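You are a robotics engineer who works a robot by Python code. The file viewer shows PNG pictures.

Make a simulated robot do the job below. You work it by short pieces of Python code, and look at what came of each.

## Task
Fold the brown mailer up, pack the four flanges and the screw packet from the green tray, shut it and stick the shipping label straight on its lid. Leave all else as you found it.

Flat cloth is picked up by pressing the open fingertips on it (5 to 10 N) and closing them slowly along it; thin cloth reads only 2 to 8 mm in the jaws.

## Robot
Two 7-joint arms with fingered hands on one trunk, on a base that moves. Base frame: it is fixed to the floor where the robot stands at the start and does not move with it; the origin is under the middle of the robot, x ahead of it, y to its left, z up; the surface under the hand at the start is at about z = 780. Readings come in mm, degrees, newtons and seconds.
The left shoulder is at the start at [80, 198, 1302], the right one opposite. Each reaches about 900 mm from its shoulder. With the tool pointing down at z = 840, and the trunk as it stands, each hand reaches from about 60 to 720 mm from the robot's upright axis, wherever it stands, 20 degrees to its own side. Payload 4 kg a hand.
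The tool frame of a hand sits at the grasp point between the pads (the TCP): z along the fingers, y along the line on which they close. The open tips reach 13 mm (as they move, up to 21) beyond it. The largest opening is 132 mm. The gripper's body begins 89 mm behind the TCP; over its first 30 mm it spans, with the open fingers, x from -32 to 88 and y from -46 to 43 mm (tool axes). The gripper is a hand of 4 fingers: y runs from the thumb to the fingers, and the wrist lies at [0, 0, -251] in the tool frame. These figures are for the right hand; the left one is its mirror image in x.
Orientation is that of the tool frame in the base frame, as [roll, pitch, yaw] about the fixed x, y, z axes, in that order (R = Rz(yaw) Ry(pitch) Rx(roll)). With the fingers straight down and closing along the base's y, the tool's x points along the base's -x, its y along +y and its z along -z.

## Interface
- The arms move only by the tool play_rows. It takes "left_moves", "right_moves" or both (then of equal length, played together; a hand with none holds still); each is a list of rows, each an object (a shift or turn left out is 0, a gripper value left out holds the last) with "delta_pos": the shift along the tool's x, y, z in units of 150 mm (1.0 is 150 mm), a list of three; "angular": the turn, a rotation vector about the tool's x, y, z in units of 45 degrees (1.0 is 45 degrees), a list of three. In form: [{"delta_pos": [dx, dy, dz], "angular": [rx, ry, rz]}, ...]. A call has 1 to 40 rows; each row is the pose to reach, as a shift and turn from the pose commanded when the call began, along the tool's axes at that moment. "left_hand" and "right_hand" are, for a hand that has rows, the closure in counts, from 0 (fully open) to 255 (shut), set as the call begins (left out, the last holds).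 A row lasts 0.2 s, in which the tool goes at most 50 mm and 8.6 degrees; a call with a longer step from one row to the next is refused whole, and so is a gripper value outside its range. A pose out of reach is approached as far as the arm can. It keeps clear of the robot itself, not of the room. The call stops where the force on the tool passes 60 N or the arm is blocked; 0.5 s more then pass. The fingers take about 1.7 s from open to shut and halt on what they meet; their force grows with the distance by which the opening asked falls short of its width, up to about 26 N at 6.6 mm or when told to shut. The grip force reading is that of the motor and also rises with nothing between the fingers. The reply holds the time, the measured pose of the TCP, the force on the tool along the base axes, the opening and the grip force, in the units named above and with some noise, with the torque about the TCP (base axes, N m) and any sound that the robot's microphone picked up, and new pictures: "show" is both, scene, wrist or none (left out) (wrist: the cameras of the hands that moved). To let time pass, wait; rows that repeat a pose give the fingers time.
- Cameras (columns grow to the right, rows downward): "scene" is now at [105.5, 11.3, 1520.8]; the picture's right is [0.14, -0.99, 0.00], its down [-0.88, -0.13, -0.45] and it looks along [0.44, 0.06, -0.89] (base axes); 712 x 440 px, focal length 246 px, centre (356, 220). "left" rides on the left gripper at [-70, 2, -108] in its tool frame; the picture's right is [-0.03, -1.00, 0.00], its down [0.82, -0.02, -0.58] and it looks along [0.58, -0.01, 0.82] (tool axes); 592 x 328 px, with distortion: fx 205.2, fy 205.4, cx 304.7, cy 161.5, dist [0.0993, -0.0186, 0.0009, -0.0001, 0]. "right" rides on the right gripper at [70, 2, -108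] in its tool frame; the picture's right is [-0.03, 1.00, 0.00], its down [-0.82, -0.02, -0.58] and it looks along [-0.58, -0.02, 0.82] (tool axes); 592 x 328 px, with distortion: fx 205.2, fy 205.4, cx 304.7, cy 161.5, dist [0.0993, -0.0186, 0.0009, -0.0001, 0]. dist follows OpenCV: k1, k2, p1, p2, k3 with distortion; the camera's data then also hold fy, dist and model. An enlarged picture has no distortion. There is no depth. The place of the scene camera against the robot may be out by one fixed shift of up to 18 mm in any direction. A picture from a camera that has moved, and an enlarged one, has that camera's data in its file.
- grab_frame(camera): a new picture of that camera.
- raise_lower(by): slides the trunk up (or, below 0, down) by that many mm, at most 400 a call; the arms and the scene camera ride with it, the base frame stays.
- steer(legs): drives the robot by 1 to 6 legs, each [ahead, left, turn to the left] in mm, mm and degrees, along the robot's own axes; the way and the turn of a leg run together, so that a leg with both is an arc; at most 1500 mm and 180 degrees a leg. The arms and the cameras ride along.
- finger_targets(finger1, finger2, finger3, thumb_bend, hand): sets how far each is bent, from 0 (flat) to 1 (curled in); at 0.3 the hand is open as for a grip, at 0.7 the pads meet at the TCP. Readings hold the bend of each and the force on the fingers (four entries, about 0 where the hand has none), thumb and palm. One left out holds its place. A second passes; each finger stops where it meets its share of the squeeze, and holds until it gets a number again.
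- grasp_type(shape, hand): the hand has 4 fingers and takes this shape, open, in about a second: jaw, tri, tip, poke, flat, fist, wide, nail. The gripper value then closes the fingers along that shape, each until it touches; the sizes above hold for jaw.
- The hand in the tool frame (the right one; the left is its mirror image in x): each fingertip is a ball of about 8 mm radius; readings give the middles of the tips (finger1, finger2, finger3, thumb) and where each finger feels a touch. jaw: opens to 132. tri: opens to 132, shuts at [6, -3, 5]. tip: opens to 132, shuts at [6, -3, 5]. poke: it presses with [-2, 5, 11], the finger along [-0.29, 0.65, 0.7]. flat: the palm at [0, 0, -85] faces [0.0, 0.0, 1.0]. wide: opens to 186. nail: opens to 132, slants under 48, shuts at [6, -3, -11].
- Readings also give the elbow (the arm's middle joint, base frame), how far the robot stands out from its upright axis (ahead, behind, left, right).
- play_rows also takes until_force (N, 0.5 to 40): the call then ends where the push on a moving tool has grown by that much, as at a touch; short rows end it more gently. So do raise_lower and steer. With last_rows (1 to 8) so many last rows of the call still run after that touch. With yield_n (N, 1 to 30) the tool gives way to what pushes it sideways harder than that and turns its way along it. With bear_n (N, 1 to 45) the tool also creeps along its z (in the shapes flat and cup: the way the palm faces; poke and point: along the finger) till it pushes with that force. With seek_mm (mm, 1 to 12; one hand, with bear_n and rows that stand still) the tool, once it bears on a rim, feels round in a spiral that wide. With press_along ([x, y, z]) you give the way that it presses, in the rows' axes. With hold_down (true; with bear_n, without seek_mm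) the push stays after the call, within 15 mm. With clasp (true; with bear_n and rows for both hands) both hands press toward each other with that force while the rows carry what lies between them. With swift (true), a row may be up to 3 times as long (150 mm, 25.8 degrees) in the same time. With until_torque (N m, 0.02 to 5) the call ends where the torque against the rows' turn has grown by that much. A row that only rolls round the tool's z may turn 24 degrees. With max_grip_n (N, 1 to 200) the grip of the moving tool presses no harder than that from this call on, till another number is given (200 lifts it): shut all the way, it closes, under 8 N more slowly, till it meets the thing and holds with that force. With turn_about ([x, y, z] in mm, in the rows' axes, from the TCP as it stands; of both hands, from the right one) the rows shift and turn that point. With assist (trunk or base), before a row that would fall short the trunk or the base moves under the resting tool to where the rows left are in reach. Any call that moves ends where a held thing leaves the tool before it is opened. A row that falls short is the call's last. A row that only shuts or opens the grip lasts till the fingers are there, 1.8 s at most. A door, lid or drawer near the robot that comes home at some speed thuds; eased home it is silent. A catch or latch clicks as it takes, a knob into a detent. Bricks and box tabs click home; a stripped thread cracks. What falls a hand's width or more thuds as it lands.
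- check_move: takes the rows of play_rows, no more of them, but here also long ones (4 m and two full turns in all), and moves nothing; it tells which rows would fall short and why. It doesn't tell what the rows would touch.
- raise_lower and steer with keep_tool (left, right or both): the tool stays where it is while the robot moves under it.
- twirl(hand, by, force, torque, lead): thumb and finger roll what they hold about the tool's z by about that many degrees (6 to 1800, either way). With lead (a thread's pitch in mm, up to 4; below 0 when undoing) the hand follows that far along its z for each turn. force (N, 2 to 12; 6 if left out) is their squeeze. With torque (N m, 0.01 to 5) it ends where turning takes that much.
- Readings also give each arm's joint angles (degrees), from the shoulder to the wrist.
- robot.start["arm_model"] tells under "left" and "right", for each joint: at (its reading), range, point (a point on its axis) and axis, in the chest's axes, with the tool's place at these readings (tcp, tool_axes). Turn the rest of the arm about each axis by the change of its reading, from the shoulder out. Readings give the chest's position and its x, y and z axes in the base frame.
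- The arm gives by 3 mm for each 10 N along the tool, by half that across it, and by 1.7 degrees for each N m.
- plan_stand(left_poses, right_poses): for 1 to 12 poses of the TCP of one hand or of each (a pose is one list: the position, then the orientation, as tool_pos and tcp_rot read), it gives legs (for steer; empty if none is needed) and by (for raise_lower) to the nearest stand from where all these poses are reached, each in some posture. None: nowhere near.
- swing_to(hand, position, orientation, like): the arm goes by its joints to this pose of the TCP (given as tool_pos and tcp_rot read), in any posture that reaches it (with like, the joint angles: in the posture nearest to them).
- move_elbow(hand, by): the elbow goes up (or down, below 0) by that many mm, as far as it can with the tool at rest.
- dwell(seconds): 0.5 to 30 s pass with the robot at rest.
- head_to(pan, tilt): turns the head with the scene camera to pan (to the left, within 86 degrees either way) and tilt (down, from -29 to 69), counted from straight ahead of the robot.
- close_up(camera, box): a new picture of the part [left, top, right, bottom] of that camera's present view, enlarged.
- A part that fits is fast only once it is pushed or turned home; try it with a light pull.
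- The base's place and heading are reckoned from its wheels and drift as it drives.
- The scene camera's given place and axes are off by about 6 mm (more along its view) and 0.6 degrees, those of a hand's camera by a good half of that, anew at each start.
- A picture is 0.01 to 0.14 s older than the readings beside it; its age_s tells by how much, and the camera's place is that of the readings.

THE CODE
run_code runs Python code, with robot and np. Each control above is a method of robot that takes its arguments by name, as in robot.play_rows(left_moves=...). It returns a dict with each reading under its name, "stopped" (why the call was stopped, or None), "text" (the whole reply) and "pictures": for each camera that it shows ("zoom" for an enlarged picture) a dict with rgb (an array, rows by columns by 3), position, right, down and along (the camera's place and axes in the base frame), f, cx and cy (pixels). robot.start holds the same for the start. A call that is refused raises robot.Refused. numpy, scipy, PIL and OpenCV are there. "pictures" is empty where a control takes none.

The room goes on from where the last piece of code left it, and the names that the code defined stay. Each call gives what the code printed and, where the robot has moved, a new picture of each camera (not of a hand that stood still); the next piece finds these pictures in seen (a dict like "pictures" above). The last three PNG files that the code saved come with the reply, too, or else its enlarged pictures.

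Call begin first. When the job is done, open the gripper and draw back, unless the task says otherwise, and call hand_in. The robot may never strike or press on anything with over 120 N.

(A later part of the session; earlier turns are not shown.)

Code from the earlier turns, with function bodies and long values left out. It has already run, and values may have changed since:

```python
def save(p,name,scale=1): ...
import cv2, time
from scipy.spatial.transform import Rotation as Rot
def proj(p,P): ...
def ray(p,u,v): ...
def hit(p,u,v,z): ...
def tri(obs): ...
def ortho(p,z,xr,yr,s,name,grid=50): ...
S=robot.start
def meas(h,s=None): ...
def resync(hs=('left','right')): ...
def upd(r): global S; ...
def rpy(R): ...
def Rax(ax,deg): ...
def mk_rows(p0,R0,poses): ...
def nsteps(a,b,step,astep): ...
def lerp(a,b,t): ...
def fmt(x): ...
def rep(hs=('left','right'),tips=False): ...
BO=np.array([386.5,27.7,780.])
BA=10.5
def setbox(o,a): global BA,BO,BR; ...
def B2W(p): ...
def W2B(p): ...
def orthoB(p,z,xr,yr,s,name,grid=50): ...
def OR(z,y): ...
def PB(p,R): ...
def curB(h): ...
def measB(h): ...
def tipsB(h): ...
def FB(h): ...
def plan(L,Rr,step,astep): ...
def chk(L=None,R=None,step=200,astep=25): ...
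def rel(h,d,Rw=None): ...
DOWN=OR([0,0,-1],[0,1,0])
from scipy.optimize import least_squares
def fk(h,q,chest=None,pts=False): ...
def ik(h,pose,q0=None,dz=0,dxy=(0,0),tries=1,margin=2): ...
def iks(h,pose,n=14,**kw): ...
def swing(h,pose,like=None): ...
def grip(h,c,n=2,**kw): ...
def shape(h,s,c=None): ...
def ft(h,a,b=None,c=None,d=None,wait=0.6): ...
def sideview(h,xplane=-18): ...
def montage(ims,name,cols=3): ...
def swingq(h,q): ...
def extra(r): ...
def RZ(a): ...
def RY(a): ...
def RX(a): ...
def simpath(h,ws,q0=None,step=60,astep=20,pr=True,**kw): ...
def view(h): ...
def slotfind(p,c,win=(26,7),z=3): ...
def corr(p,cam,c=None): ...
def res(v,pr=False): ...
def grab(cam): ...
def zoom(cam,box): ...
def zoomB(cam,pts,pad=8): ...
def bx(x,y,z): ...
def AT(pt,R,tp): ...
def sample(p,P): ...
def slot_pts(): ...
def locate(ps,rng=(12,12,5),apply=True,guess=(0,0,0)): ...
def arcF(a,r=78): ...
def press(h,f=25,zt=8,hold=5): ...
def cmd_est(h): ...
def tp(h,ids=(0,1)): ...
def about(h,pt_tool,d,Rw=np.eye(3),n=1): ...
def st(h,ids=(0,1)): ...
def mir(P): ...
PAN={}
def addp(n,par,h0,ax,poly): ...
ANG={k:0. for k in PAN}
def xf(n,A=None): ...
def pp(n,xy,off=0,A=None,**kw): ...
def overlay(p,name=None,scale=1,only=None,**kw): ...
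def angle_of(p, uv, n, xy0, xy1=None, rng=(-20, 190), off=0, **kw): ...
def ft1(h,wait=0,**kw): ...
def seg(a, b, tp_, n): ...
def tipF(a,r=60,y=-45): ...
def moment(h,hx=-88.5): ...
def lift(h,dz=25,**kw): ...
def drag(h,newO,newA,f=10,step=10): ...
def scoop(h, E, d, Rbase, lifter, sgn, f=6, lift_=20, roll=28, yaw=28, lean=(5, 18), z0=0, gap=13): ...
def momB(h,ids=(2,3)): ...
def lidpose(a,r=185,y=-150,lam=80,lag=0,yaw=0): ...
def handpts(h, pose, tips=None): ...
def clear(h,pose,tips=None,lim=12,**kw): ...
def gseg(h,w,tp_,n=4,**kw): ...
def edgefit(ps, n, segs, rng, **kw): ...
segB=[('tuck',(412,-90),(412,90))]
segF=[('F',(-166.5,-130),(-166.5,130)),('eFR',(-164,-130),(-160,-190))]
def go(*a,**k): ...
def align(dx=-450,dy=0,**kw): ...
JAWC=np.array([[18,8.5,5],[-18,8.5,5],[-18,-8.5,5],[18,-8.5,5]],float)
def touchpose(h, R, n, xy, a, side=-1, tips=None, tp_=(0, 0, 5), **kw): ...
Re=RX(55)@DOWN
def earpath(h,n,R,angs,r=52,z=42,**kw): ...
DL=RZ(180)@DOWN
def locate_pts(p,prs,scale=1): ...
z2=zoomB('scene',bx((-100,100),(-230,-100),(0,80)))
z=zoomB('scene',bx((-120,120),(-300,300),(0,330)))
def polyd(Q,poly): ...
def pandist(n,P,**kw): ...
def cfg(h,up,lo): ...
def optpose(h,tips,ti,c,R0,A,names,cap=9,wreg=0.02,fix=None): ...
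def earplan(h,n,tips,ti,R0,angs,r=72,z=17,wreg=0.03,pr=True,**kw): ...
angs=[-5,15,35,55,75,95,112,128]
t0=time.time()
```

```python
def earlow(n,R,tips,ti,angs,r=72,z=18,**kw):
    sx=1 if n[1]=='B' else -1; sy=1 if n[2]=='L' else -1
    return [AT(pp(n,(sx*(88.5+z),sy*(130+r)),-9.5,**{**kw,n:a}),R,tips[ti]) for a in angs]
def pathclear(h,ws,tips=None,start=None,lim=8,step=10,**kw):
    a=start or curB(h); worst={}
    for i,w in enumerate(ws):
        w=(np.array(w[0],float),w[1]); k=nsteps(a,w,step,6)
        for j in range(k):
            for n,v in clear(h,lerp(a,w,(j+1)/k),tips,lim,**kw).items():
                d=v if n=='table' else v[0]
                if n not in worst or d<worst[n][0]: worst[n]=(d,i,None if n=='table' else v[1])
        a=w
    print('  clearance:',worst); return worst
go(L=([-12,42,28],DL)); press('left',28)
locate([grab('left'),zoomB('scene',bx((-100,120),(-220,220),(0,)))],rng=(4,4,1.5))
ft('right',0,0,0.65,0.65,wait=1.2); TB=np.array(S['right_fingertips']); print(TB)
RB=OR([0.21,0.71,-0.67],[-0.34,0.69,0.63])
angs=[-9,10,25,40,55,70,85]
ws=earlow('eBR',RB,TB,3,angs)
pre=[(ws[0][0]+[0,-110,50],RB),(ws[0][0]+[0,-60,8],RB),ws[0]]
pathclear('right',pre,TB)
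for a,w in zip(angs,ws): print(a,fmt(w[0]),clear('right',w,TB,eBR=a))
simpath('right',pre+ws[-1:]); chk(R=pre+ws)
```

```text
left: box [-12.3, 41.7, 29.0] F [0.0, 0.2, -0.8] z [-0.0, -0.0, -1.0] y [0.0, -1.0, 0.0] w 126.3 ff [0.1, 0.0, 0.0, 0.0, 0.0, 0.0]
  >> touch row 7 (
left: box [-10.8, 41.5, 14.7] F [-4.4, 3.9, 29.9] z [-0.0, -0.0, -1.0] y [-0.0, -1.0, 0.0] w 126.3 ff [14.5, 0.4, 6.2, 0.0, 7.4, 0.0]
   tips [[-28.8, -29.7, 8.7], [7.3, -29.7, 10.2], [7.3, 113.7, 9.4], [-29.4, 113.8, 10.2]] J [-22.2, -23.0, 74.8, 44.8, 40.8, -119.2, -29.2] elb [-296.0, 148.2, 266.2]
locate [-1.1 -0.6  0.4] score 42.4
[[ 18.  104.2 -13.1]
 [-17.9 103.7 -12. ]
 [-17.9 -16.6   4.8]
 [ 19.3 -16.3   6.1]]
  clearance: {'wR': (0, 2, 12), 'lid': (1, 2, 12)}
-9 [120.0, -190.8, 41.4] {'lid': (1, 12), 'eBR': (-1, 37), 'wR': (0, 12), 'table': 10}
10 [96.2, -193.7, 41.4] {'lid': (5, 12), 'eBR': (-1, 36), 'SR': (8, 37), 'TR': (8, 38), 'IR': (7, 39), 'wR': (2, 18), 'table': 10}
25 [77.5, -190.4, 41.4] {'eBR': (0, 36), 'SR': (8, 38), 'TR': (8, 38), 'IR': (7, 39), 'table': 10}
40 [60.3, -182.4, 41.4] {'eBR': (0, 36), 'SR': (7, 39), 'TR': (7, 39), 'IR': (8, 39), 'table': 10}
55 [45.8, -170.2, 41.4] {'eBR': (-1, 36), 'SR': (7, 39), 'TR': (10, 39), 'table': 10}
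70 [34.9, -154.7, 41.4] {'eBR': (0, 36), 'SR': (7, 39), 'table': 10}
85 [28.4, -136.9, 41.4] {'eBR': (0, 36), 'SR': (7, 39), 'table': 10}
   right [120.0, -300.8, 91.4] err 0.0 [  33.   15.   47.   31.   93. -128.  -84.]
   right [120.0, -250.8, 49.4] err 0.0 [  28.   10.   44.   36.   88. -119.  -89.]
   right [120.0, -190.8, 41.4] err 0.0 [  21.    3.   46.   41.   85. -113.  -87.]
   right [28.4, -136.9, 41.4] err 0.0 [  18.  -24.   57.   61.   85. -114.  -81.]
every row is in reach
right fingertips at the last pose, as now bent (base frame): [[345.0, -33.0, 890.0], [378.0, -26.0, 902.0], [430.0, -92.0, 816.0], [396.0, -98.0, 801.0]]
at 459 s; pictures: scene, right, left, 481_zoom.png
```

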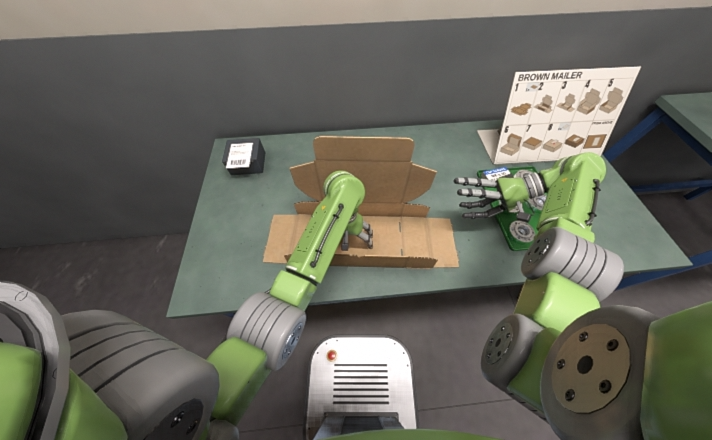

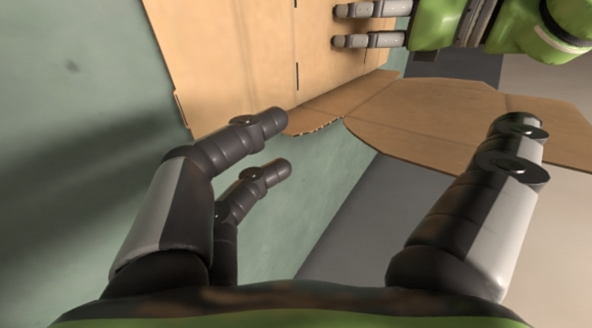

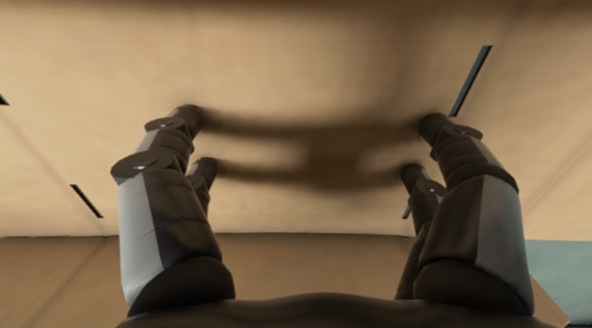

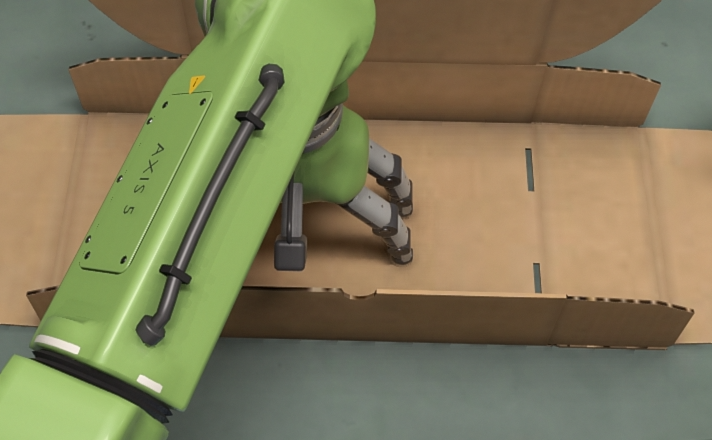

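```python
angs=[-5,10,25,40,55,70,85]
ws=earlow('eBR',RB,TB,3,angs)
pre=[(ws[0][0]+[0,-110,50],RB),(ws[0][0]+[0,-50,6],RB)]
go(R=pre,quiet=True,hold=1); go(R=ws[0],step=8,until_force=4,hold=1)
ims=[]
for a,w in list(zip(angs,ws))[1:]:
    r=go(R=w,step=5,until_force=5,quiet=True,hold=1); print(a,fmt(FB('right')),S['right_finger forces'],fmt(tipsB('right')[3]))
    if a in (25,55,85) or r['stopped']: ims.append(overlay(grab('right'),eBR=a))
    if r['stopped'] or np.linalg.norm(FB('right'))>5: break
montage(ims,'a.png',2)
```

```text
right: box [116.0, -191.4, 42.6] F [0.1, 0.3, 0.2] z [0.21, 0.71, -0.67] y [-0.34, 0.7, 0.63] w 104.6 ff [0.1, 0.1, 0.1, 0.0, 0.1, 0.1]
10 [1.1, 0.2, 0.4] [0.1, 1.1, 0.1, 0.0, 0.4, 0.0] [85.7, -202.5, 28.9]
  >> touch row 2 (
25 [1.3, -0.4, 1.4] [0.0, 1.3, 0.0, 0.0, 0.1, 0.0] [87.3, -205.0, 20.0]
at 467 s; pictures: scene, right, a.png
```

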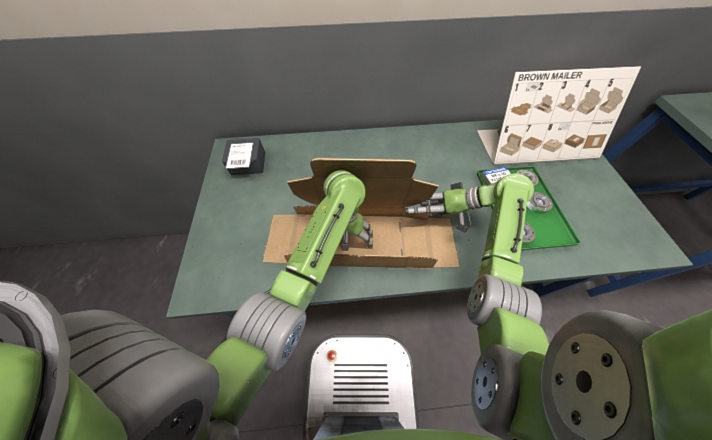

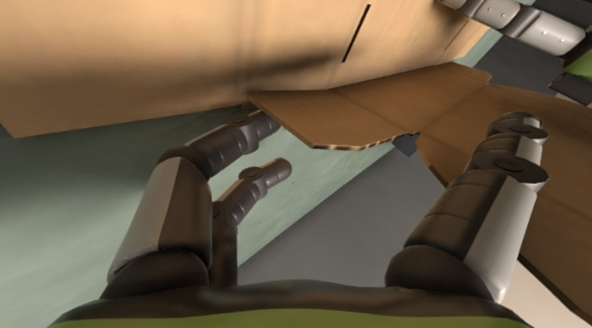

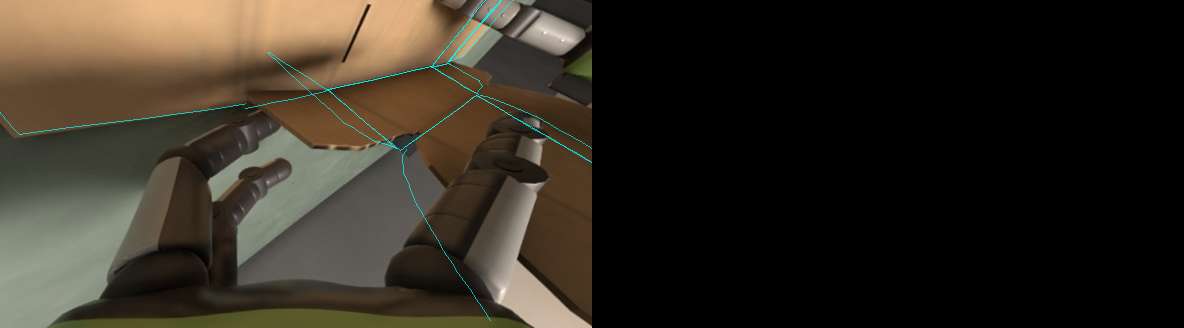

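```python
z=zoomB('scene',bx((0,130),(-280,-80),(0,200))); save(z,'a.png',1.5); save(grab('right'),'b.png',2); rep(tips=True)
print(edgefit([grab('scene')],'B',segB,(70,120)))
```

```text
left: box [-7.9, 41.8, 14.3] F [-4.5, 0.6, 28.3] z [0.01, 0.0, -1.0] y [-0.01, -1.0, -0.0] w 127.8 ff [11.6, 1.8, 6.0, 0.0, 9.1, 0.0]
   tips [[-26.6, -29.2, 8.7], [9.5, -28.9, 9.1], [10.3, 111.8, 8.7], [-24.8, 113.0, 8.9]] J [-22.4, -23.0, 74.8, 44.9, 40.3, -119.1, -29.1] elb [-293.9, 150.6, 266.2]
right: box [96.1, -192.9, 43.4] F [1.3, -0.4, 1.4] z [0.21, 0.71, -0.67] y [-0.34, 0.7, 0.63] w 110.1 ff [0.0, 1.3, 0.0, 0.0, 0.1, 0.0]
   tips [[41.9, -132.1, 110.1], [75.7, -127.9, 123.9], [119.2, -199.4, 36.7], [87.3, -205.0, 20.0]] J [22.8, -2.6, 46.6, 48.7, 87.3, -117.2, -83.3] elb [-242.5, -258.6, 232.0]
100.25
at 467 s; pictures: a.png, b.png
```

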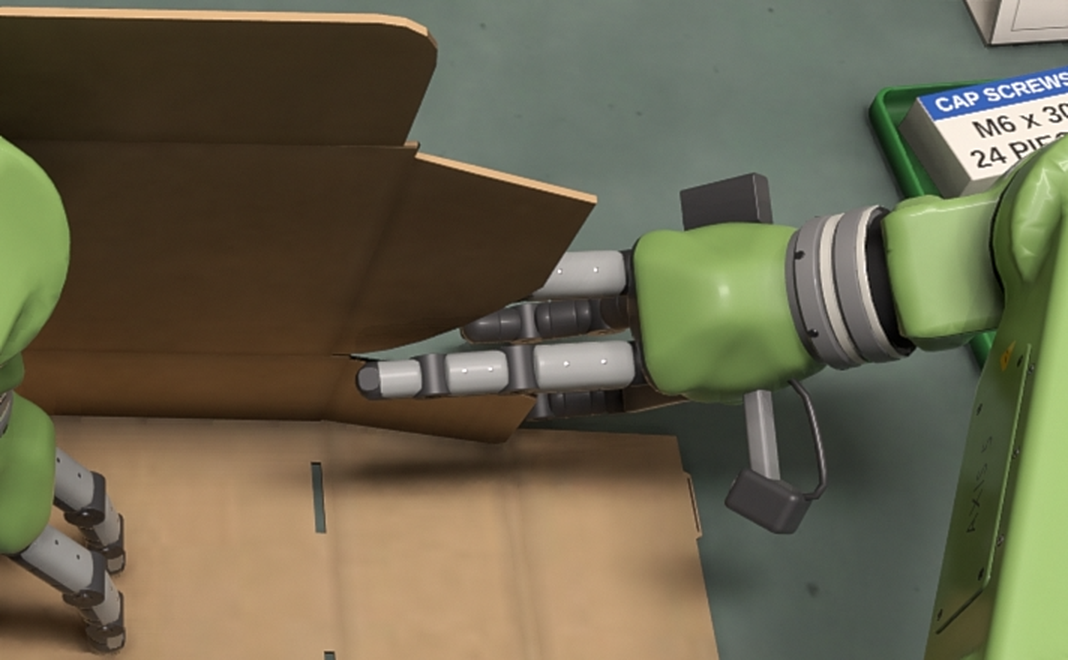

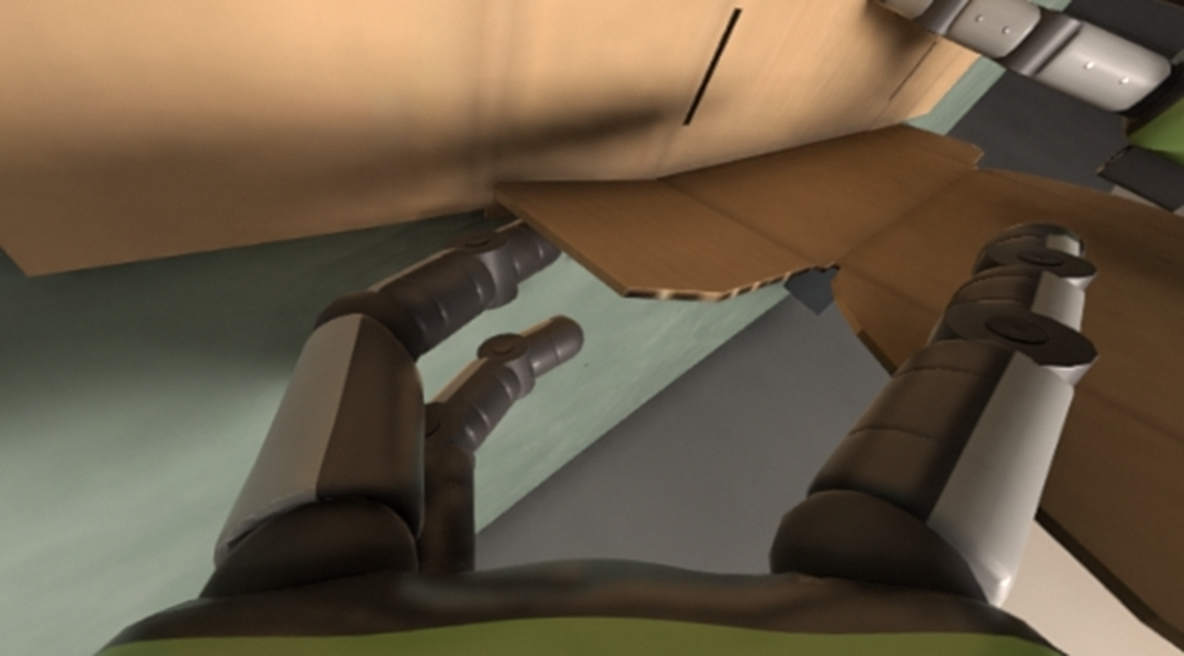

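```python
go(R=[ws[0],pre[1],pre[0]],step=15,quiet=True)
shape('right','jaw',50); TB=np.array(S['right_fingertips']); print(TB)
z=zoomB('scene',bx((-120,120),(-300,300),(0,330))); locate([grab('left'),z],rng=(4,2,1.5))
ANG['B']=edgefit([z],'B',segB,(70,120)); print(ANG['B'])
for yaw,roll,lean in [(30,15,48),(35,20,50),(25,20,50)]:
    RB=RZ(yaw)@RY(-roll)@RX(lean)@DOWN
    print(yaw,roll,lean,np.round(RB[:,2],2))
    ws=earlow('eBR',RB,TB,3,[-8,10,25,40,55,70,85],z=17)
    for a,w in zip([-8,10,25,40,55,70,85],ws): print(' ',a,clear('right',w,TB,eBR=a),[fmt(w[0]+w[1]@t) for t in TB[:3]])
```

```text
[[ 17.7  61.2   6. ]
 [-17.6  60.9   5. ]
 [-18.4 -61.1   5.2]
 [ 17.9 -61.1   4.6]]
locate [ 1.3  0.4 -0.1] score 39.6
91.5
30 15 48 [-0.2  0.7 -0.7]
  -8 {'lid': (0, 12), 'eBR': (0, 36), 'wR': (-9, 18), 'table': 11} [[46.0, -139.7, 105.9], [75.9, -123.6, 115.5], [137.7, -182.0, 28.0]]
  10 {'eBR': (-1, 36), 'SR': (7, 36), 'TR': (9, 36), 'wR': (-5, 22), 'table': 10} [[23.5, -142.3, 105.3], [53.4, -126.2, 114.9], [115.1, -184.6, 27.4]]
  25 {'eBR': (-1, 36), 'SR': (6, 36), 'TR': (10, 36), 'wR': (10, 23), 'table': 9} [[4.8, -139.0, 104.9], [34.7, -122.9, 114.4], [96.5, -181.3, 26.9]]
  40 {'eBR': (0, 36), 'SR': (6, 36), 'table': 9} [[-12.4, -131.0, 104.4], [17.5, -114.9, 114.0], [79.3, -173.3, 26.5]]
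  55 {'eBR': (-1, 36), 'SR': (6, 36), 'wR': (4, 66), 'table': 9} [[-26.9, -118.9, 104.0], [3.0, -102.7, 113.6], [64.8, -161.1, 26.1]]
  70 {'eBR': (-7, 24), 'SR': (5, 36), 'wR': (2, 66), 'table': 8} [[-37.8, -103.3, 103.7], [-7.9, -87.2, 113.3], [53.9, -145.6, 25.8]]
  85 {'floor': (10, 36), 'eBR': (-10, 25), 'SR': (5, 36), 'wR': (5, 67), 'table': 8} [[-44.3, -85.5, 103.6], [-14.3, -69.3, 113.1], [47.4, -127.8, 25.6]]
35 20 50 [-0.3  0.8 -0.6]
  -8 {'eBR': (0, 36), 'wR': (-9, 20), 'table': 11} [[35.9, -152.8, 106.3], [63.5, -134.6, 118.7], [135.3, -180.0, 31.1]]
  10 {'eBR': (-1, 36), 'SR': (7, 36), 'TR': (9, 36), 'wR': (8, 22), 'table': 10} [[13.4, -155.4, 105.7], [41.0, -137.2, 118.1], [112.7, -182.5, 30.5]]
  25 {'eBR': (-1, 36), 'SR': (6, 36), 'TR': (10, 37), 'table': 9} [[-5.3, -152.1, 105.2], [22.3, -133.9, 117.6], [94.0, -179.3, 30.0]]
  40 {'eBR': (0, 36), 'SR': (6, 36), 'table': 9} [[-22.5, -144.1, 104.7], [5.1, -125.9, 117.2], [76.9, -171.2, 29.5]]
  55 {'eBR': (-1, 24), 'SR': (6, 36), 'wR': (11, 66), 'table': 9} [[-37.0, -131.9, 104.4], [-9.4, -113.7, 116.8], [62.3, -159.1, 29.1]]
  70 {'eBR': (-10, 24), 'SR': (5, 36), 'wR': (8, 66), 'table': 8} [[-47.9, -116.4, 104.1], [-20.3, -98.2, 116.5], [51.5, -143.5, 28.9]]
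  85 {'floor': (10, 36), 'eBR': (-7, 25), 'SR': (5, 36), 'wR': (9, 67), 'table': 8} [[-54.4, -98.6, 103.9], [-26.8, -80.4, 116.4], [45.0, -125.7, 28.7]]
25 20 50 [-0.1  0.8 -0.6]
  -8 {'lid': (2, 12), 'eBR': (0, 36), 'wR': (-9, 19), 'table': 11} [[45.2, -141.1, 106.3], [75.5, -128.0, 118.7], [138.3, -185.1, 31.1]]
  10 {'eBR': (-1, 36), 'SR': (7, 36), 'TR': (9, 36), 'IR': (12, 37), 'wR': (6, 21), 'table': 10} [[22.6, -143.7, 105.7], [53.0, -130.6, 118.1], [115.7, -187.7, 30.5]]
  25 {'eBR': (-1, 36), 'SR': (6, 36), 'TR': (10, 37), 'table': 9} [[4.0, -140.4, 105.2], [34.3, -127.3, 117.6], [97.1, -184.4, 30.0]]
  40 {'eBR': (0, 36), 'SR': (6, 36), 'table': 9} [[-13.2, -132.4, 104.7], [17.1, -119.3, 117.2], [79.9, -176.4, 29.5]]
  55 {'eBR': (-1, 36), 'SR': (6, 36), 'table': 9} [[-27.7, -120.2, 104.4], [2.6, -107.1, 116.8], [65.4, -164.2, 29.1]]
  70 {'eBR': (-4, 24), 'SR': (5, 36), 'table': 8} [[-38.6, -104.7, 104.1], [-8.3, -91.6, 116.5], [54.5, -148.7, 28.9]]
  85 {'floor': (10, 36), 'eBR': (-7, 24), 'SR': (5, 36), 'table': 8} [[-45.1, -86.9, 103.9], [-14.7, -73.8, 116.4], [48.0, -130.9, 28.7]]
at 473 s; pictures: scene, right, 500_zoom.png
```

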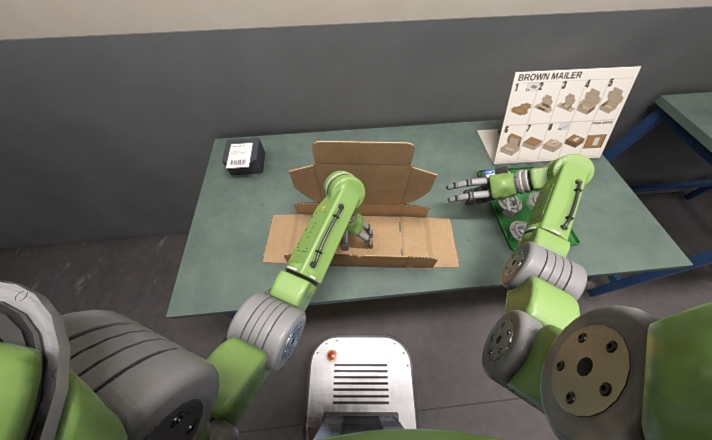

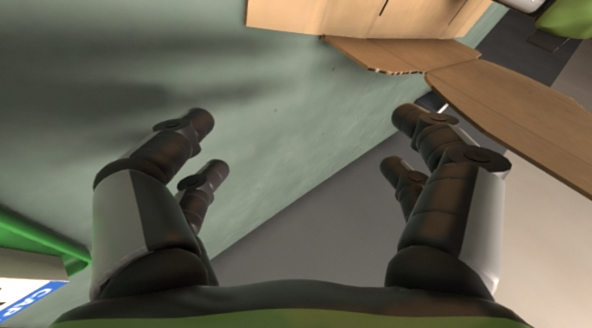

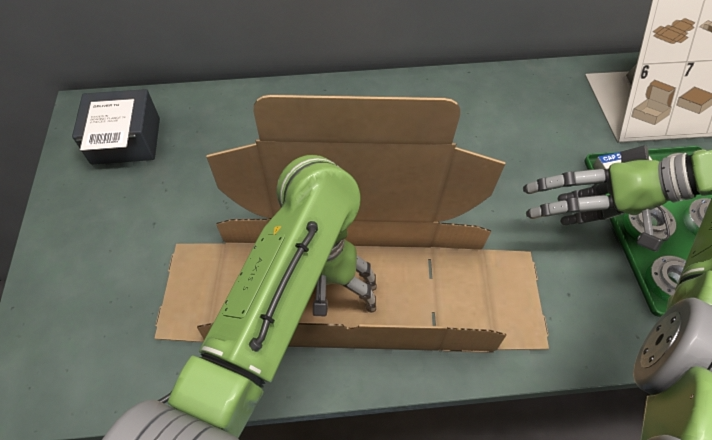

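```python
angs=[-8,10,25,40,55,70,85]
def earlow2(h,n,Rs,tips,ti,angs,r=72,z=17,pr=True,**kw):
    sx=1 if n[1]=='B' else -1; sy=1 if n[2]=='L' else -1; out=[]
    for a,R in zip(angs,Rs):
        w=AT(pp(n,(sx*(88.5+z),sy*(130+r)),-9.5,**{**kw,n:a}),R,tips[ti]); out.append(w)
        if pr: print(' ',a,{k:v for k,v in clear(h,w,tips,10,**{**kw,n:a}).items() if k[0] not in 'STI'},[fmt(w[0]+w[1]@t) for t in tips[:2]])
    return out
Rs=[RZ(y)@RY(-ro)@RX(le)@DOWN for y,ro,le in [(8,45,68),(5,42,68),(0,38,68),(-3,32,66),(-6,26,63),(-10,20,60),(-14,15,58)]]
ws=earlow2('right','eBR',Rs,TB,3,angs)
pre=[(ws[0][0]+[0,-120,50],Rs[0]),(ws[0][0]+[0,-70,8],Rs[0]),ws[0]]
pathclear('right',pre,TB)
for w in (pre[0],ws[0],ws[-1]): print('wrist',fmt(w[0]-251*w[1][:,2]),'cam',fmt(w[0]+w[1]@[80,0,-110]))
simpath('right',pre+ws[-1:]); chk(R=pre+ws)
```

```text
-8 {'eBR': (-2, 38)} [[22.0, -164.4, 99.0], [46.8, -162.0, 124.0]]
  10 {'eBR': (-1, 36), 'table': 10} [[5.7, -162.2, 102.4], [31.9, -160.9, 126.1]]
  25 {'eBR': (-1, 36), 'table': 9} [[-3.1, -152.2, 107.0], [24.7, -153.2, 128.8]]
  40 {'eBR': (0, 36), 'table': 9} [[-6.9, -137.2, 111.8], [22.9, -139.8, 130.7]]
  55 {'eBR': (-1, 36), 'table': 9} [[-6.6, -117.7, 114.6], [24.8, -122.0, 130.2]]
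  70 {'eBR': (0, 36), 'table': 8} [[-0.8, -95.9, 115.7], [31.7, -102.7, 128.0]]
  85 {'floor': (10, 36), 'eBR': (-1, 36), 'table': 8} [[7.5, -75.3, 116.2], [40.2, -84.5, 125.6]]
  clearance: {}
wrist [43.1, -545.2, 189.4] cam [5.9, -418.4, 95.5]
wrist [43.1, -425.2, 139.4] cam [5.9, -298.4, 45.5]
wrist [-57.7, -317.1, 202.2] cam [-85.0, -187.1, 109.3]
   right [76.5, -305.5, 122.9] err 0.0 [  40.   28.   34.   15.  129. -152.  -97.]
   right [76.5, -255.5, 80.9] err 0.0 [  36.   22.   30.   23.  122. -142. -105.]
   right [76.5, -185.5, 72.9] err 0.0 [  29.   10.   36.   32.  119. -132. -106.]
   right [27.2, -118.9, 73.7] err 0.0 [  20.  -31.   59.   66.   92. -106.  -68.]
every row is in reach
right fingertips at the last pose, as now bent (base frame): [[377.0, -31.0, 895.0], [412.0, -36.0, 905.0], [430.0, -103.0, 805.0], [395.0, -99.0, 795.0]]
at 473 s; pictures: scene
```

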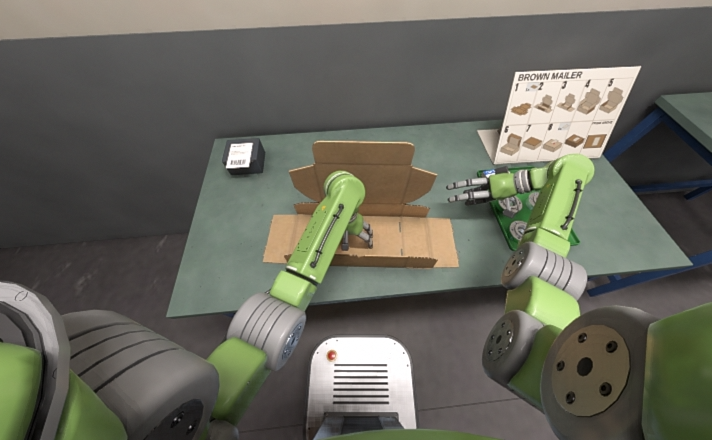

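```python
def runear(h,n,pre,ws,angs,shots=(25,55,85),lim=5):
    k='L' if h=='left' else 'R'
    go(**{k:pre[:-1]},quiet=True,hold=1,astep=8); r=go(**{k:pre[-1]},step=8,until_force=4,hold=1)
    if r['stopped']: return False
    ims=[]; ok=True
    for a,w in list(zip(angs,ws))[1:]:
        r=go(**{k:w},step=6,until_force=lim,quiet=True,hold=1); print(a,fmt(FB(h)),S[h+'_finger forces'])
        if a in shots or r['stopped']: ims.append(overlay(grab(h),**{n:a}))
        if r['stopped'] or np.linalg.norm(FB(h))>lim+1: ok=False; break
    if ims: montage(ims,'a.png',2)
    return ok
print(runear('right','eBR',pre,ws,angs))
```

```text
right: box [76.3, -187.0, 71.9] F [0.3, 0.7, 0.6] z [0.13, 0.96, -0.27] y [-0.71, 0.28, 0.65] w 105.0 ff [0.0, 0.1, 0.0, 0.1, 0.1, 0.1]
10 [1.0, -0.5, -0.2] [0.0, 0.0, 0.0, 0.0, 0.4, 0.0]
25 [0.4, -1.5, 0.7] [0.1, 0.1, 0.1, 0.0, 0.8, 0.2]
40 [0.9, -0.1, -0.4] [0.1, 0.1, 0.0, 0.0, 0.7, 0.0]
55 [1.4, -0.2, 0.0] [0.1, 0.1, 0.1, 0.0, 0.7, 0.0]
70 [0.4, -0.4, -0.2] [0.0, 0.1, 0.0, 0.0, 0.7, 0.0]
85 [0.1, -0.4, 0.0] [0.0, 0.0, 0.1, 0.0, 0.6, 0.1]
True
at 486 s; pictures: scene, right, a.png
```

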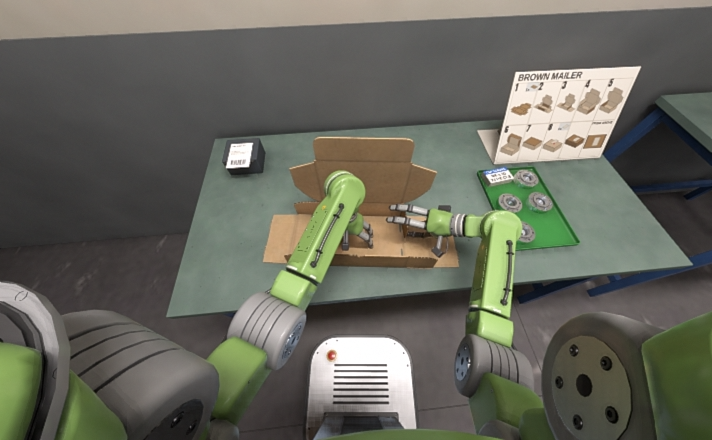

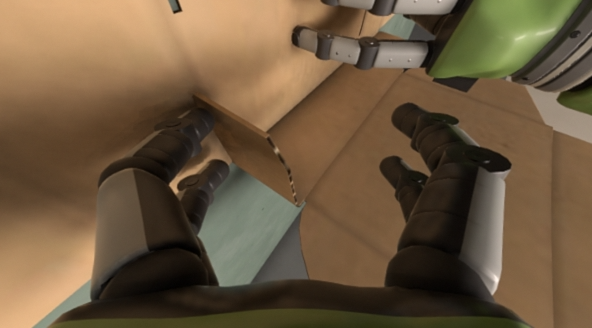

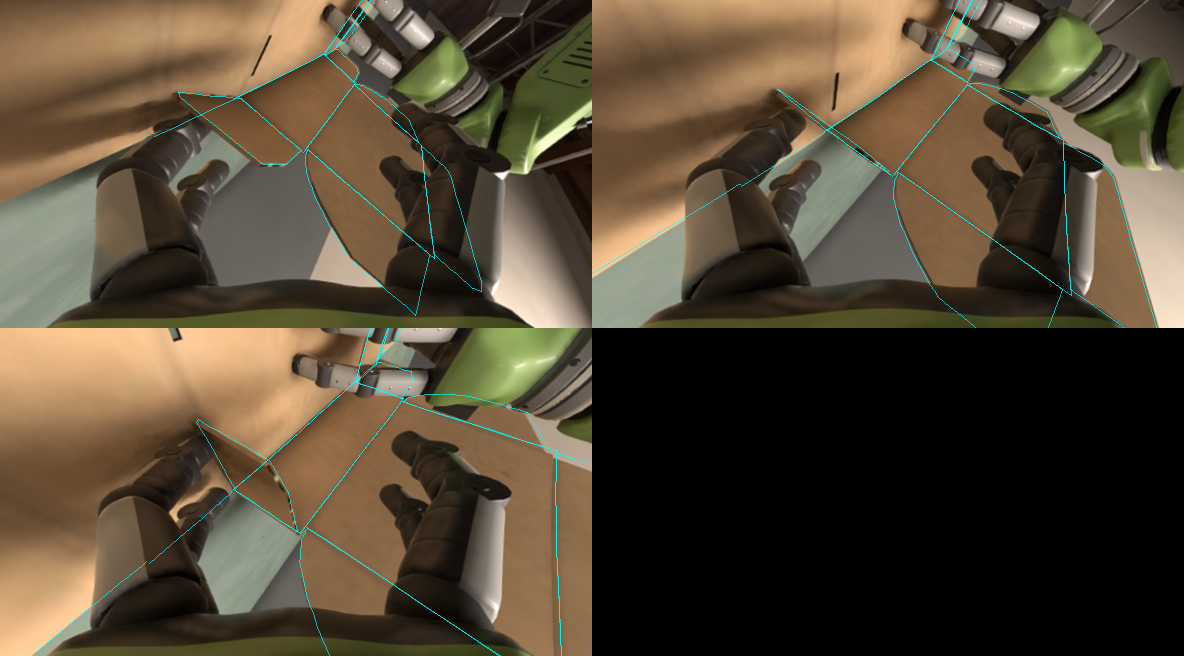

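```python
def earseg(n):
    sx=1 if n[1]=='B' else -1; sy=1 if n[2]=='L' else -1
    return [(n,(sx*164,sy*135),(sx*160,sy*190)),(n,(sx*160,sy*190),(sx*149,sy*214.5)),(n,(sx*149,sy*214.5),(sx*95,sy*214.5)),(n,(sx*91.5,sy*140),(sx*91.5,sy*211))]
def earmeas(h,n,rng=(30,130)):
    sy=1 if n[2]=='L' else -1
    z=zoomB('scene',bx((-100,100),(sy*60,sy*220),(0,80))); p=grab(h)
    ANG[n]=edgefit([z,p],n,earseg(n),rng); print(n,ANG[n]); return [overlay(z),overlay(p)]
def earover(h,n,Rp,top,start=45):
    k='L' if h=='left' else 'R'; sy=1 if n[2]=='L' else -1
    angs=[start]+[a for a in (65,80,95,110,120) if start+5<a<top-3]+[top]
    ws=earpath(h,n,Rp,angs,r=58,z=36)
    go(**{k:[(ws[0][0]+[0,sy*35,5],Rp),ws[0]]},quiet=True,astep=8)
    r=go(**{k:ws[1:]},step=5,until_force=5,quiet=True,hold=2); print(fmt(FB(h)),S[h+'_finger forces'])
    im=overlay(grab(h),**{n:top})
    go(**{k:rel(h,[0,sy*65,5])},step=14,quiet=True,hold=2)
    return im
go(R=rel('right',[0,-90,15]),quiet=True); grip('right',250,3)
ims=earmeas('right','eBR')
im=earover('right','eBR',Re,128)
ims2=earmeas('right','eBR'); montage([ims[0],im]+ims2,'a.png',2)
```

```text
eBR 48.0
[-0.3, -0.7, 0.0] [0.0, 1.0, 0.0, 0.1, 0.0, 0.0]
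eBR 81.75
at 500 s; pictures: scene, right, a.png
```

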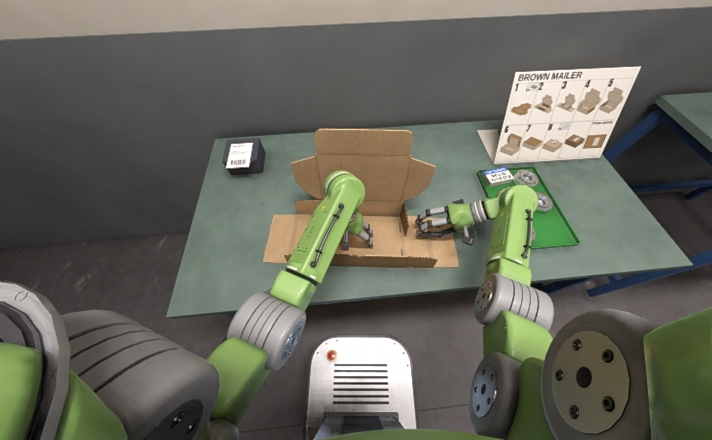

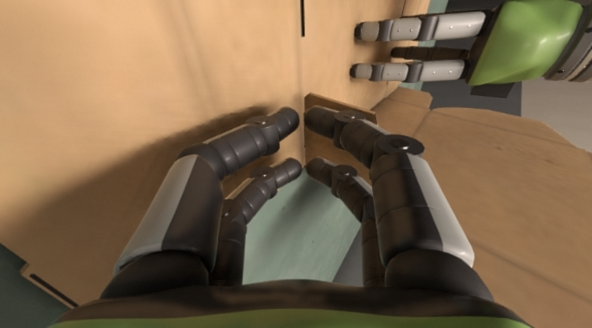

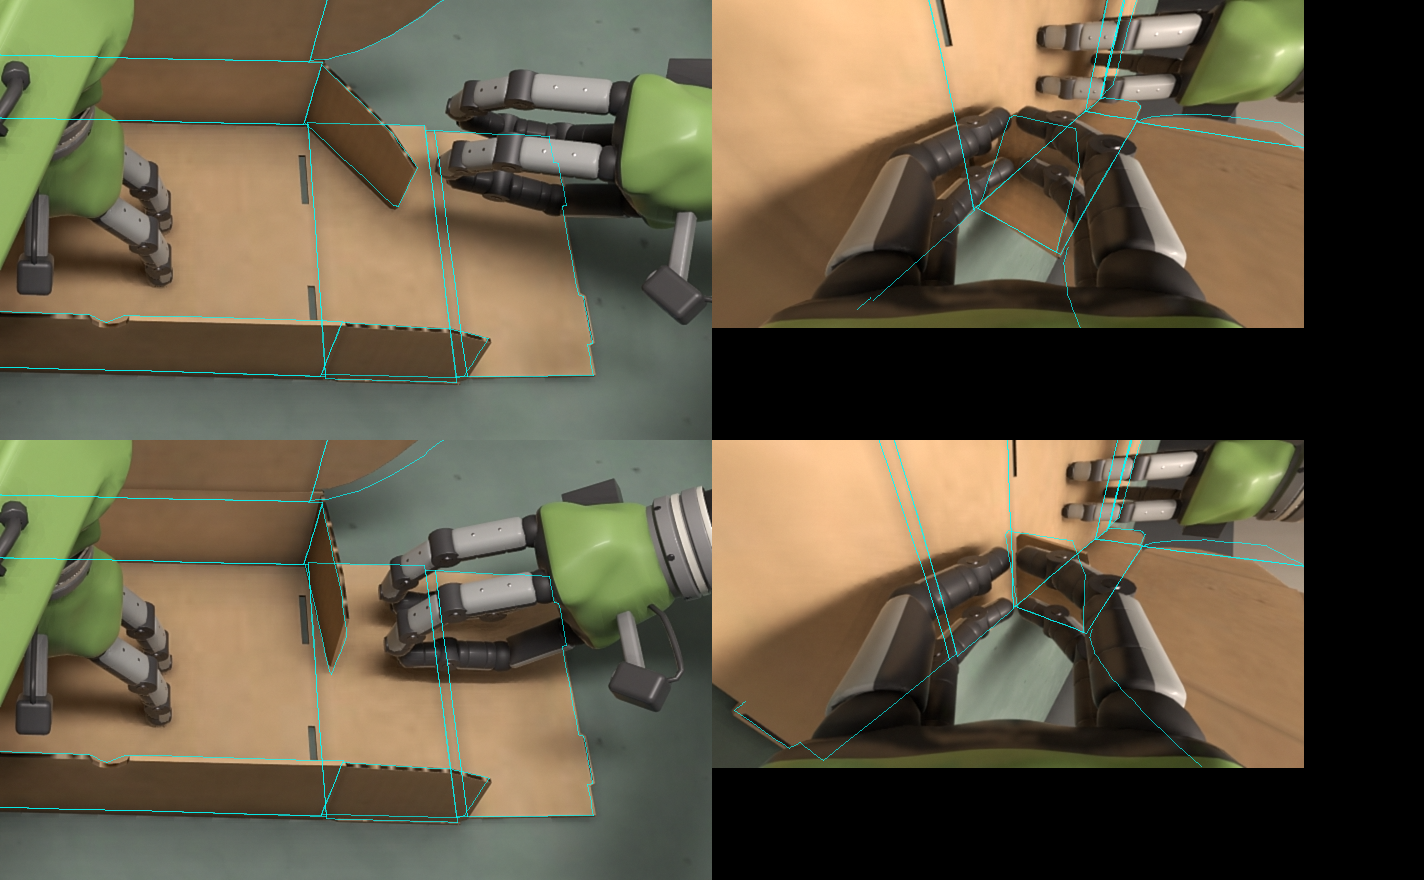

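```python
def wallmeas():
    z=zoomB('scene',bx((-120,160),(-220,220),(0,330)))
    ANG['B']=edgefit([z],'B',segB,(60,110)); ANG['F']=edgefit([z],'F',[('F',(-166.5,-130),(-166.5,130))],(70,105)); print('B',ANG['B'],'F',ANG['F']); return z
wallmeas()
def RE(n):
    sx=1 if n[1]=='B' else -1; sy=1 if n[2]=='L' else -1
    base=RX(-sy*52)@(DOWN if sy<0 else DL)
    return lambda a: RZ(sx*sy*np.clip(a-85,0,None)*(0.5 if sx>0 else 0.3))@base
def earover(h,n,top,start=45,run=True,r=56,z=33):
    k='L' if h=='left' else 'R'; sy=1 if n[2]=='L' else -1
    angs=[start]+[a for a in (65,80,95,110,120,130) if start+5<a<top-3]+[top]
    ws=earpath(h,n,RE(n),angs,r=r,z=z)
    if not run:
        for a,w in zip(angs,ws): print(' ',a,fmt(w[0]),clear(h,w,JAWC,10,**{n:a}))
        simpath(h,[ws[0],ws[-1]]); chk(**{k:ws}); return
    go(**{k:[(ws[0][0]+[0,sy*25,3],ws[0][1]),ws[0]]},quiet=True,astep=8)
    r=go(**{k:ws[1:]},step=5,until_force=5,quiet=True,hold=2); print(fmt(FB(h)),S[h+'_finger forces'])
    im=overlay(zoomB('scene',bx((-100,100),(sy*60,sy*220),(0,80))),**{n:top})
    i=[j for j,a in enumerate(angs) if a<=95][-1]
    go(**{k:ws[i:-1][::-1]+[(ws[i][0]+[0,sy*45,5],ws[0][1])]},step=12,quiet=True,hold=2)
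    return im
earover('right','eBR',142,start=72,run=False)
```

```text
B 83.25 F 91.0
  72 [46.3, -172.4, 42.8] {'eBR': (0, 3)}
  80 [41.0, -163.0, 43.4] {'eBR': (0, 3)}
  95 [35.3, -144.7, 44.1] {'eBR': (0, 3)}
  110 [33.4, -130.9, 44.2] {'eBR': (0, 12)}
  120 [33.8, -121.8, 44.1] {'eBR': (0, 12)}
  130 [35.6, -112.8, 43.9] {'eBR': (0, 12)}
  142 [39.6, -102.4, 43.4] {'eBR': (0, 12)}
   right [46.3, -172.4, 42.8] err 0.0 [  22.   -4.   55.   35.   97. -131.  -58.]
   right [39.6, -102.4, 43.4] err 0.0 [ 13. -34.  61.  65.  78. -93. -50.]
every row is in reach
right fingertips at the last pose, as now bent (base frame): [[400.0, -38.0, 826.0], [433.0, -52.0, 826.0], [429.0, -62.0, 812.0], [396.0, -48.0, 812.0]]
at 500 s; pictures: scene, 531_zoom.png
```

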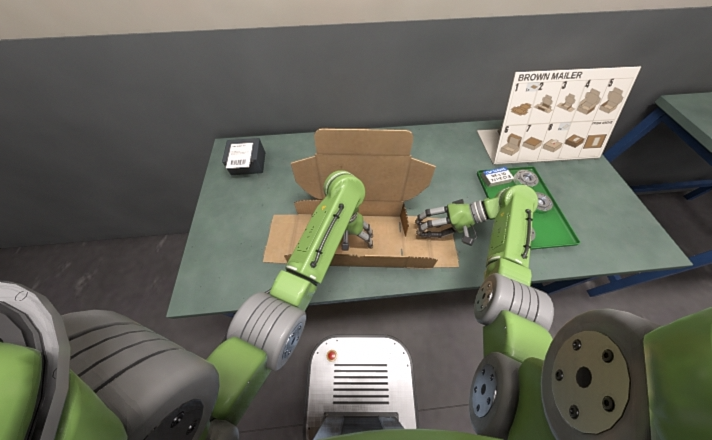

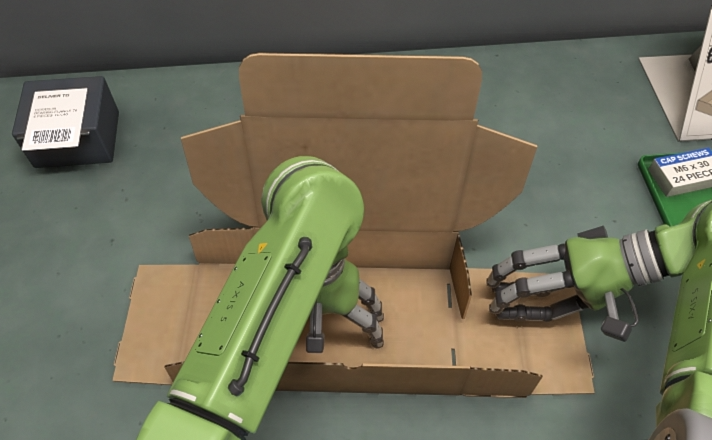

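```python
im=earover('right','eBR',142,start=72)
z=wallmeas(); ims2=earmeas('right','eBR'); montage([im,overlay(z)]+ims2,'a.png',2)
```

```text
[-1.7, -1.6, 0.0] [0.1, 1.6, 0.1, 0.1, 0.1, 0.1]
B 77.75 F 91.0
eBR 94.25
at 508 s; pictures: scene, right, a.png
```

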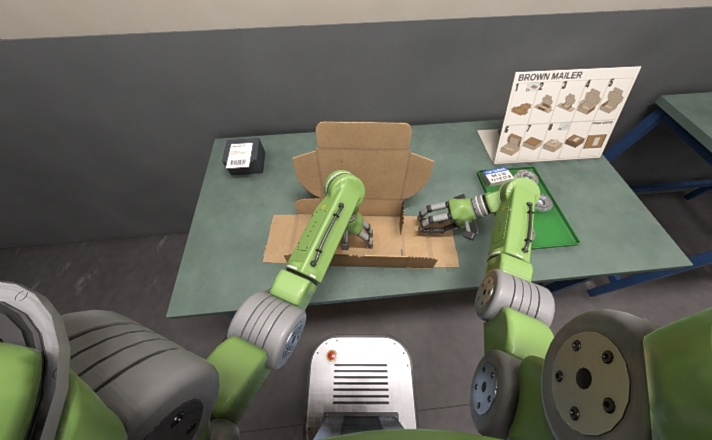

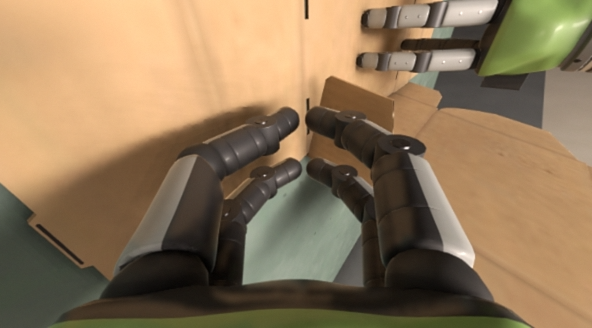

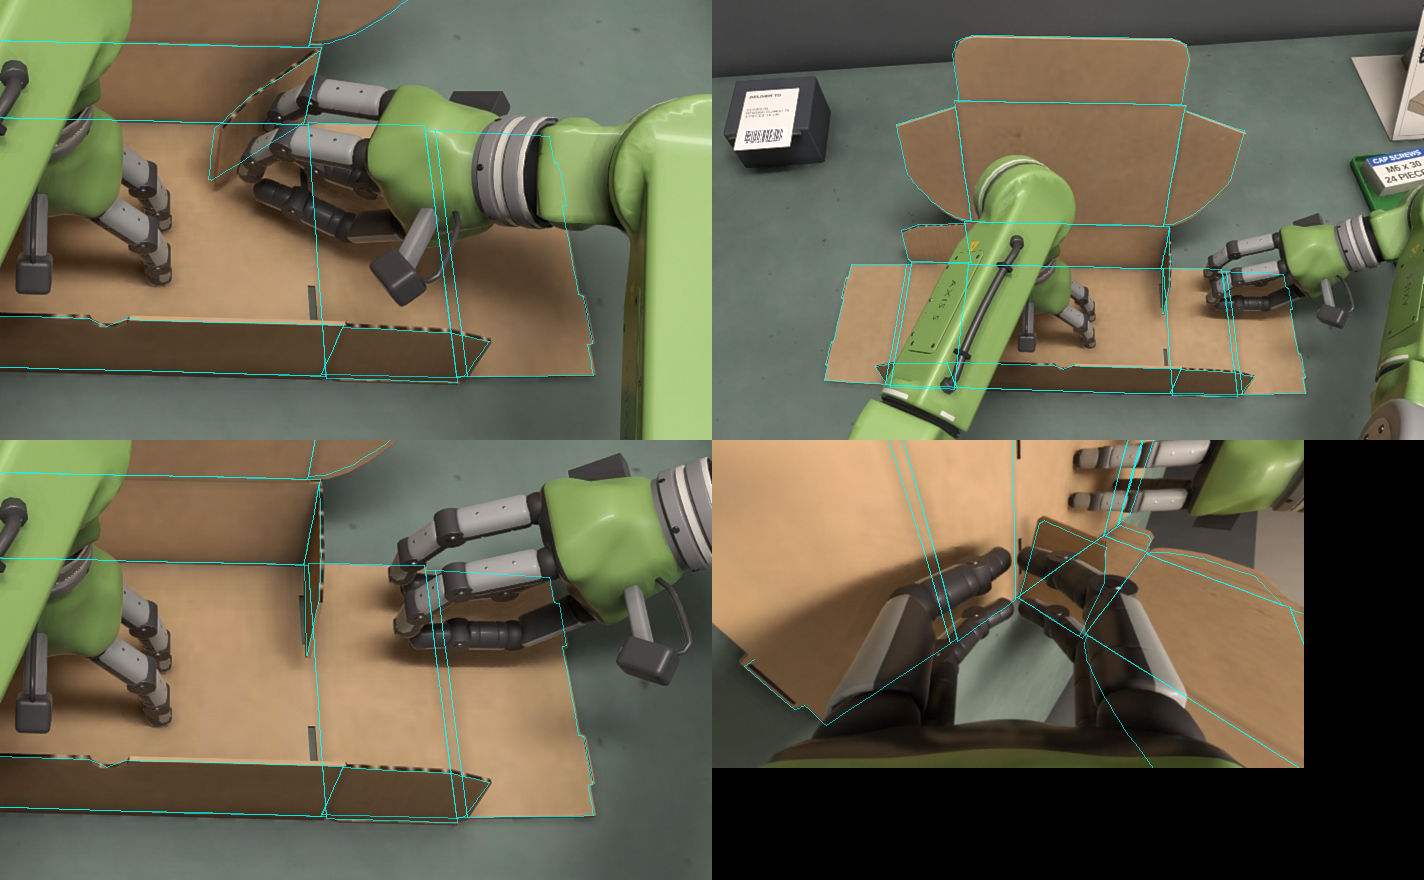

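```python
def rob(): return fmt(W2B(S['robot x, y, heading'][:2]+[780]))[:2],round(S['robot x, y, heading'][2]-BA,1),round(S['chest position'][2])
print(rob())
angs=[-8,10,25,40,55,70,85]
Rs=[RZ(y)@RY(ro)@RX(le)@DOWN for y,ro,le in [(-10,25,55),(-10,24,55),(-8,22,55),(-5,20,55),(0,18,55),(5,15,55),(10,12,55)]]
ws=earlow2('right','eFR',Rs,TB,2,angs)
pre=[(ws[0][0]+[20,-100,60],Rs[0]),(ws[0][0]+[0,-45,15],Rs[0]),ws[0]]
pathclear('right',pre,TB,start=(np.array([30,-300,120.]),Re))
for d in [(0,0),(-60,0),(-60,-50)]:
    print(d); simpath('right',pre+ws[-1:],dxy=d); simpath('left',[curB('left')],dxy=d)
```

```text
([-454.0, -18.2], np.float64(1.6), 1276)
  -8 {'eFR': (-2, 26)} [[-86.0, -131.9, 124.5], [-54.6, -138.4, 109.9]]
  10 {'eFR': (-1, 24), 'table': 10} [[-65.3, -134.1, 124.2], [-33.6, -140.7, 110.2]]
  25 {'eFR': (0, 24), 'table': 10} [[-52.7, -129.7, 124.1], [-20.3, -135.2, 111.2]]
  40 {'eFR': (-1, 24), 'table': 9} [[-42.9, -120.7, 123.9], [-9.8, -124.6, 112.1]]
  55 {'eFR': (-1, 24), 'table': 9} [[-38.2, -108.3, 123.6], [-4.5, -109.3, 113.0]]
  70 {'eFR': (-1, 24), 'table': 9} [[-39.0, -93.8, 123.0], [-4.9, -91.8, 114.2]]
  85 {'eFR': (-1, 24), 'table': 9} [[-44.0, -78.5, 122.3], [-9.7, -73.5, 115.3]]
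  clearance: {}
(0, 0)
   right [-76.6, -270.7, 134.7] err 34.8 [  42.  -17.   93.    4.  118. -162.  -24.]
   right [-96.6, -215.7, 89.7] err 23.3 [  37.  -34.   93.   21.  119. -162.  -21.]
   right [-96.6, -170.7, 74.7] err 0.0 [  31.  -39.   89.   31.  114. -154.  -24.]
   right [-29.5, -116.6, 73.0] err 0.0 [  16.  -15.   72.   29.  111. -150.  -37.]
   left [-10.2, 41.2, 5.7] err 0.0 [ -22.  -22.   73.   44.   40. -118.  -30.]
(-60, 0)
   right [-76.6, -270.7, 134.7] err 11.9 [  37.   -7.   87.    4.  120. -162.  -19.]
   right [-96.6, -215.7, 89.7] err 0.0 [  33.  -16.   83.   14.  115. -156.  -23.]
   right [-96.6, -170.7, 74.7] err 0.0 [  27.  -22.   81.   23.  110. -146.  -27.]
   right [-29.5, -116.6, 73.0] err 0.0 [  14.    4.   59.   21.  106. -144.  -43.]
   left [-10.2, 41.2, 5.7] err 0.0 [ -20.   -5.   63.   35.   38. -115.  -34.]
(-60, -50)
   right [-76.6, -270.7, 134.7] err 0.0 [  32.  -11.   91.    4.  119. -158.  -18.]
   right [-96.6, -215.7, 89.7] err 0.0 [  26.  -24.   87.   19.  110. -145.  -27.]
   right [-96.6, -170.7, 74.7] err 0.0 [  20.  -28.   84.   26.  104. -135.  -30.]
   right [-29.5, -116.6, 73.0] err 0.0 [   8.    1.   62.   20.  102. -134.  -45.]
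   left [-10.2, 41.2, 5.7] err 0.0 [ -13.   -9.   65.   38.   39. -117.  -39.]
at 508 s; pictures: none, as the robot has not moved
```

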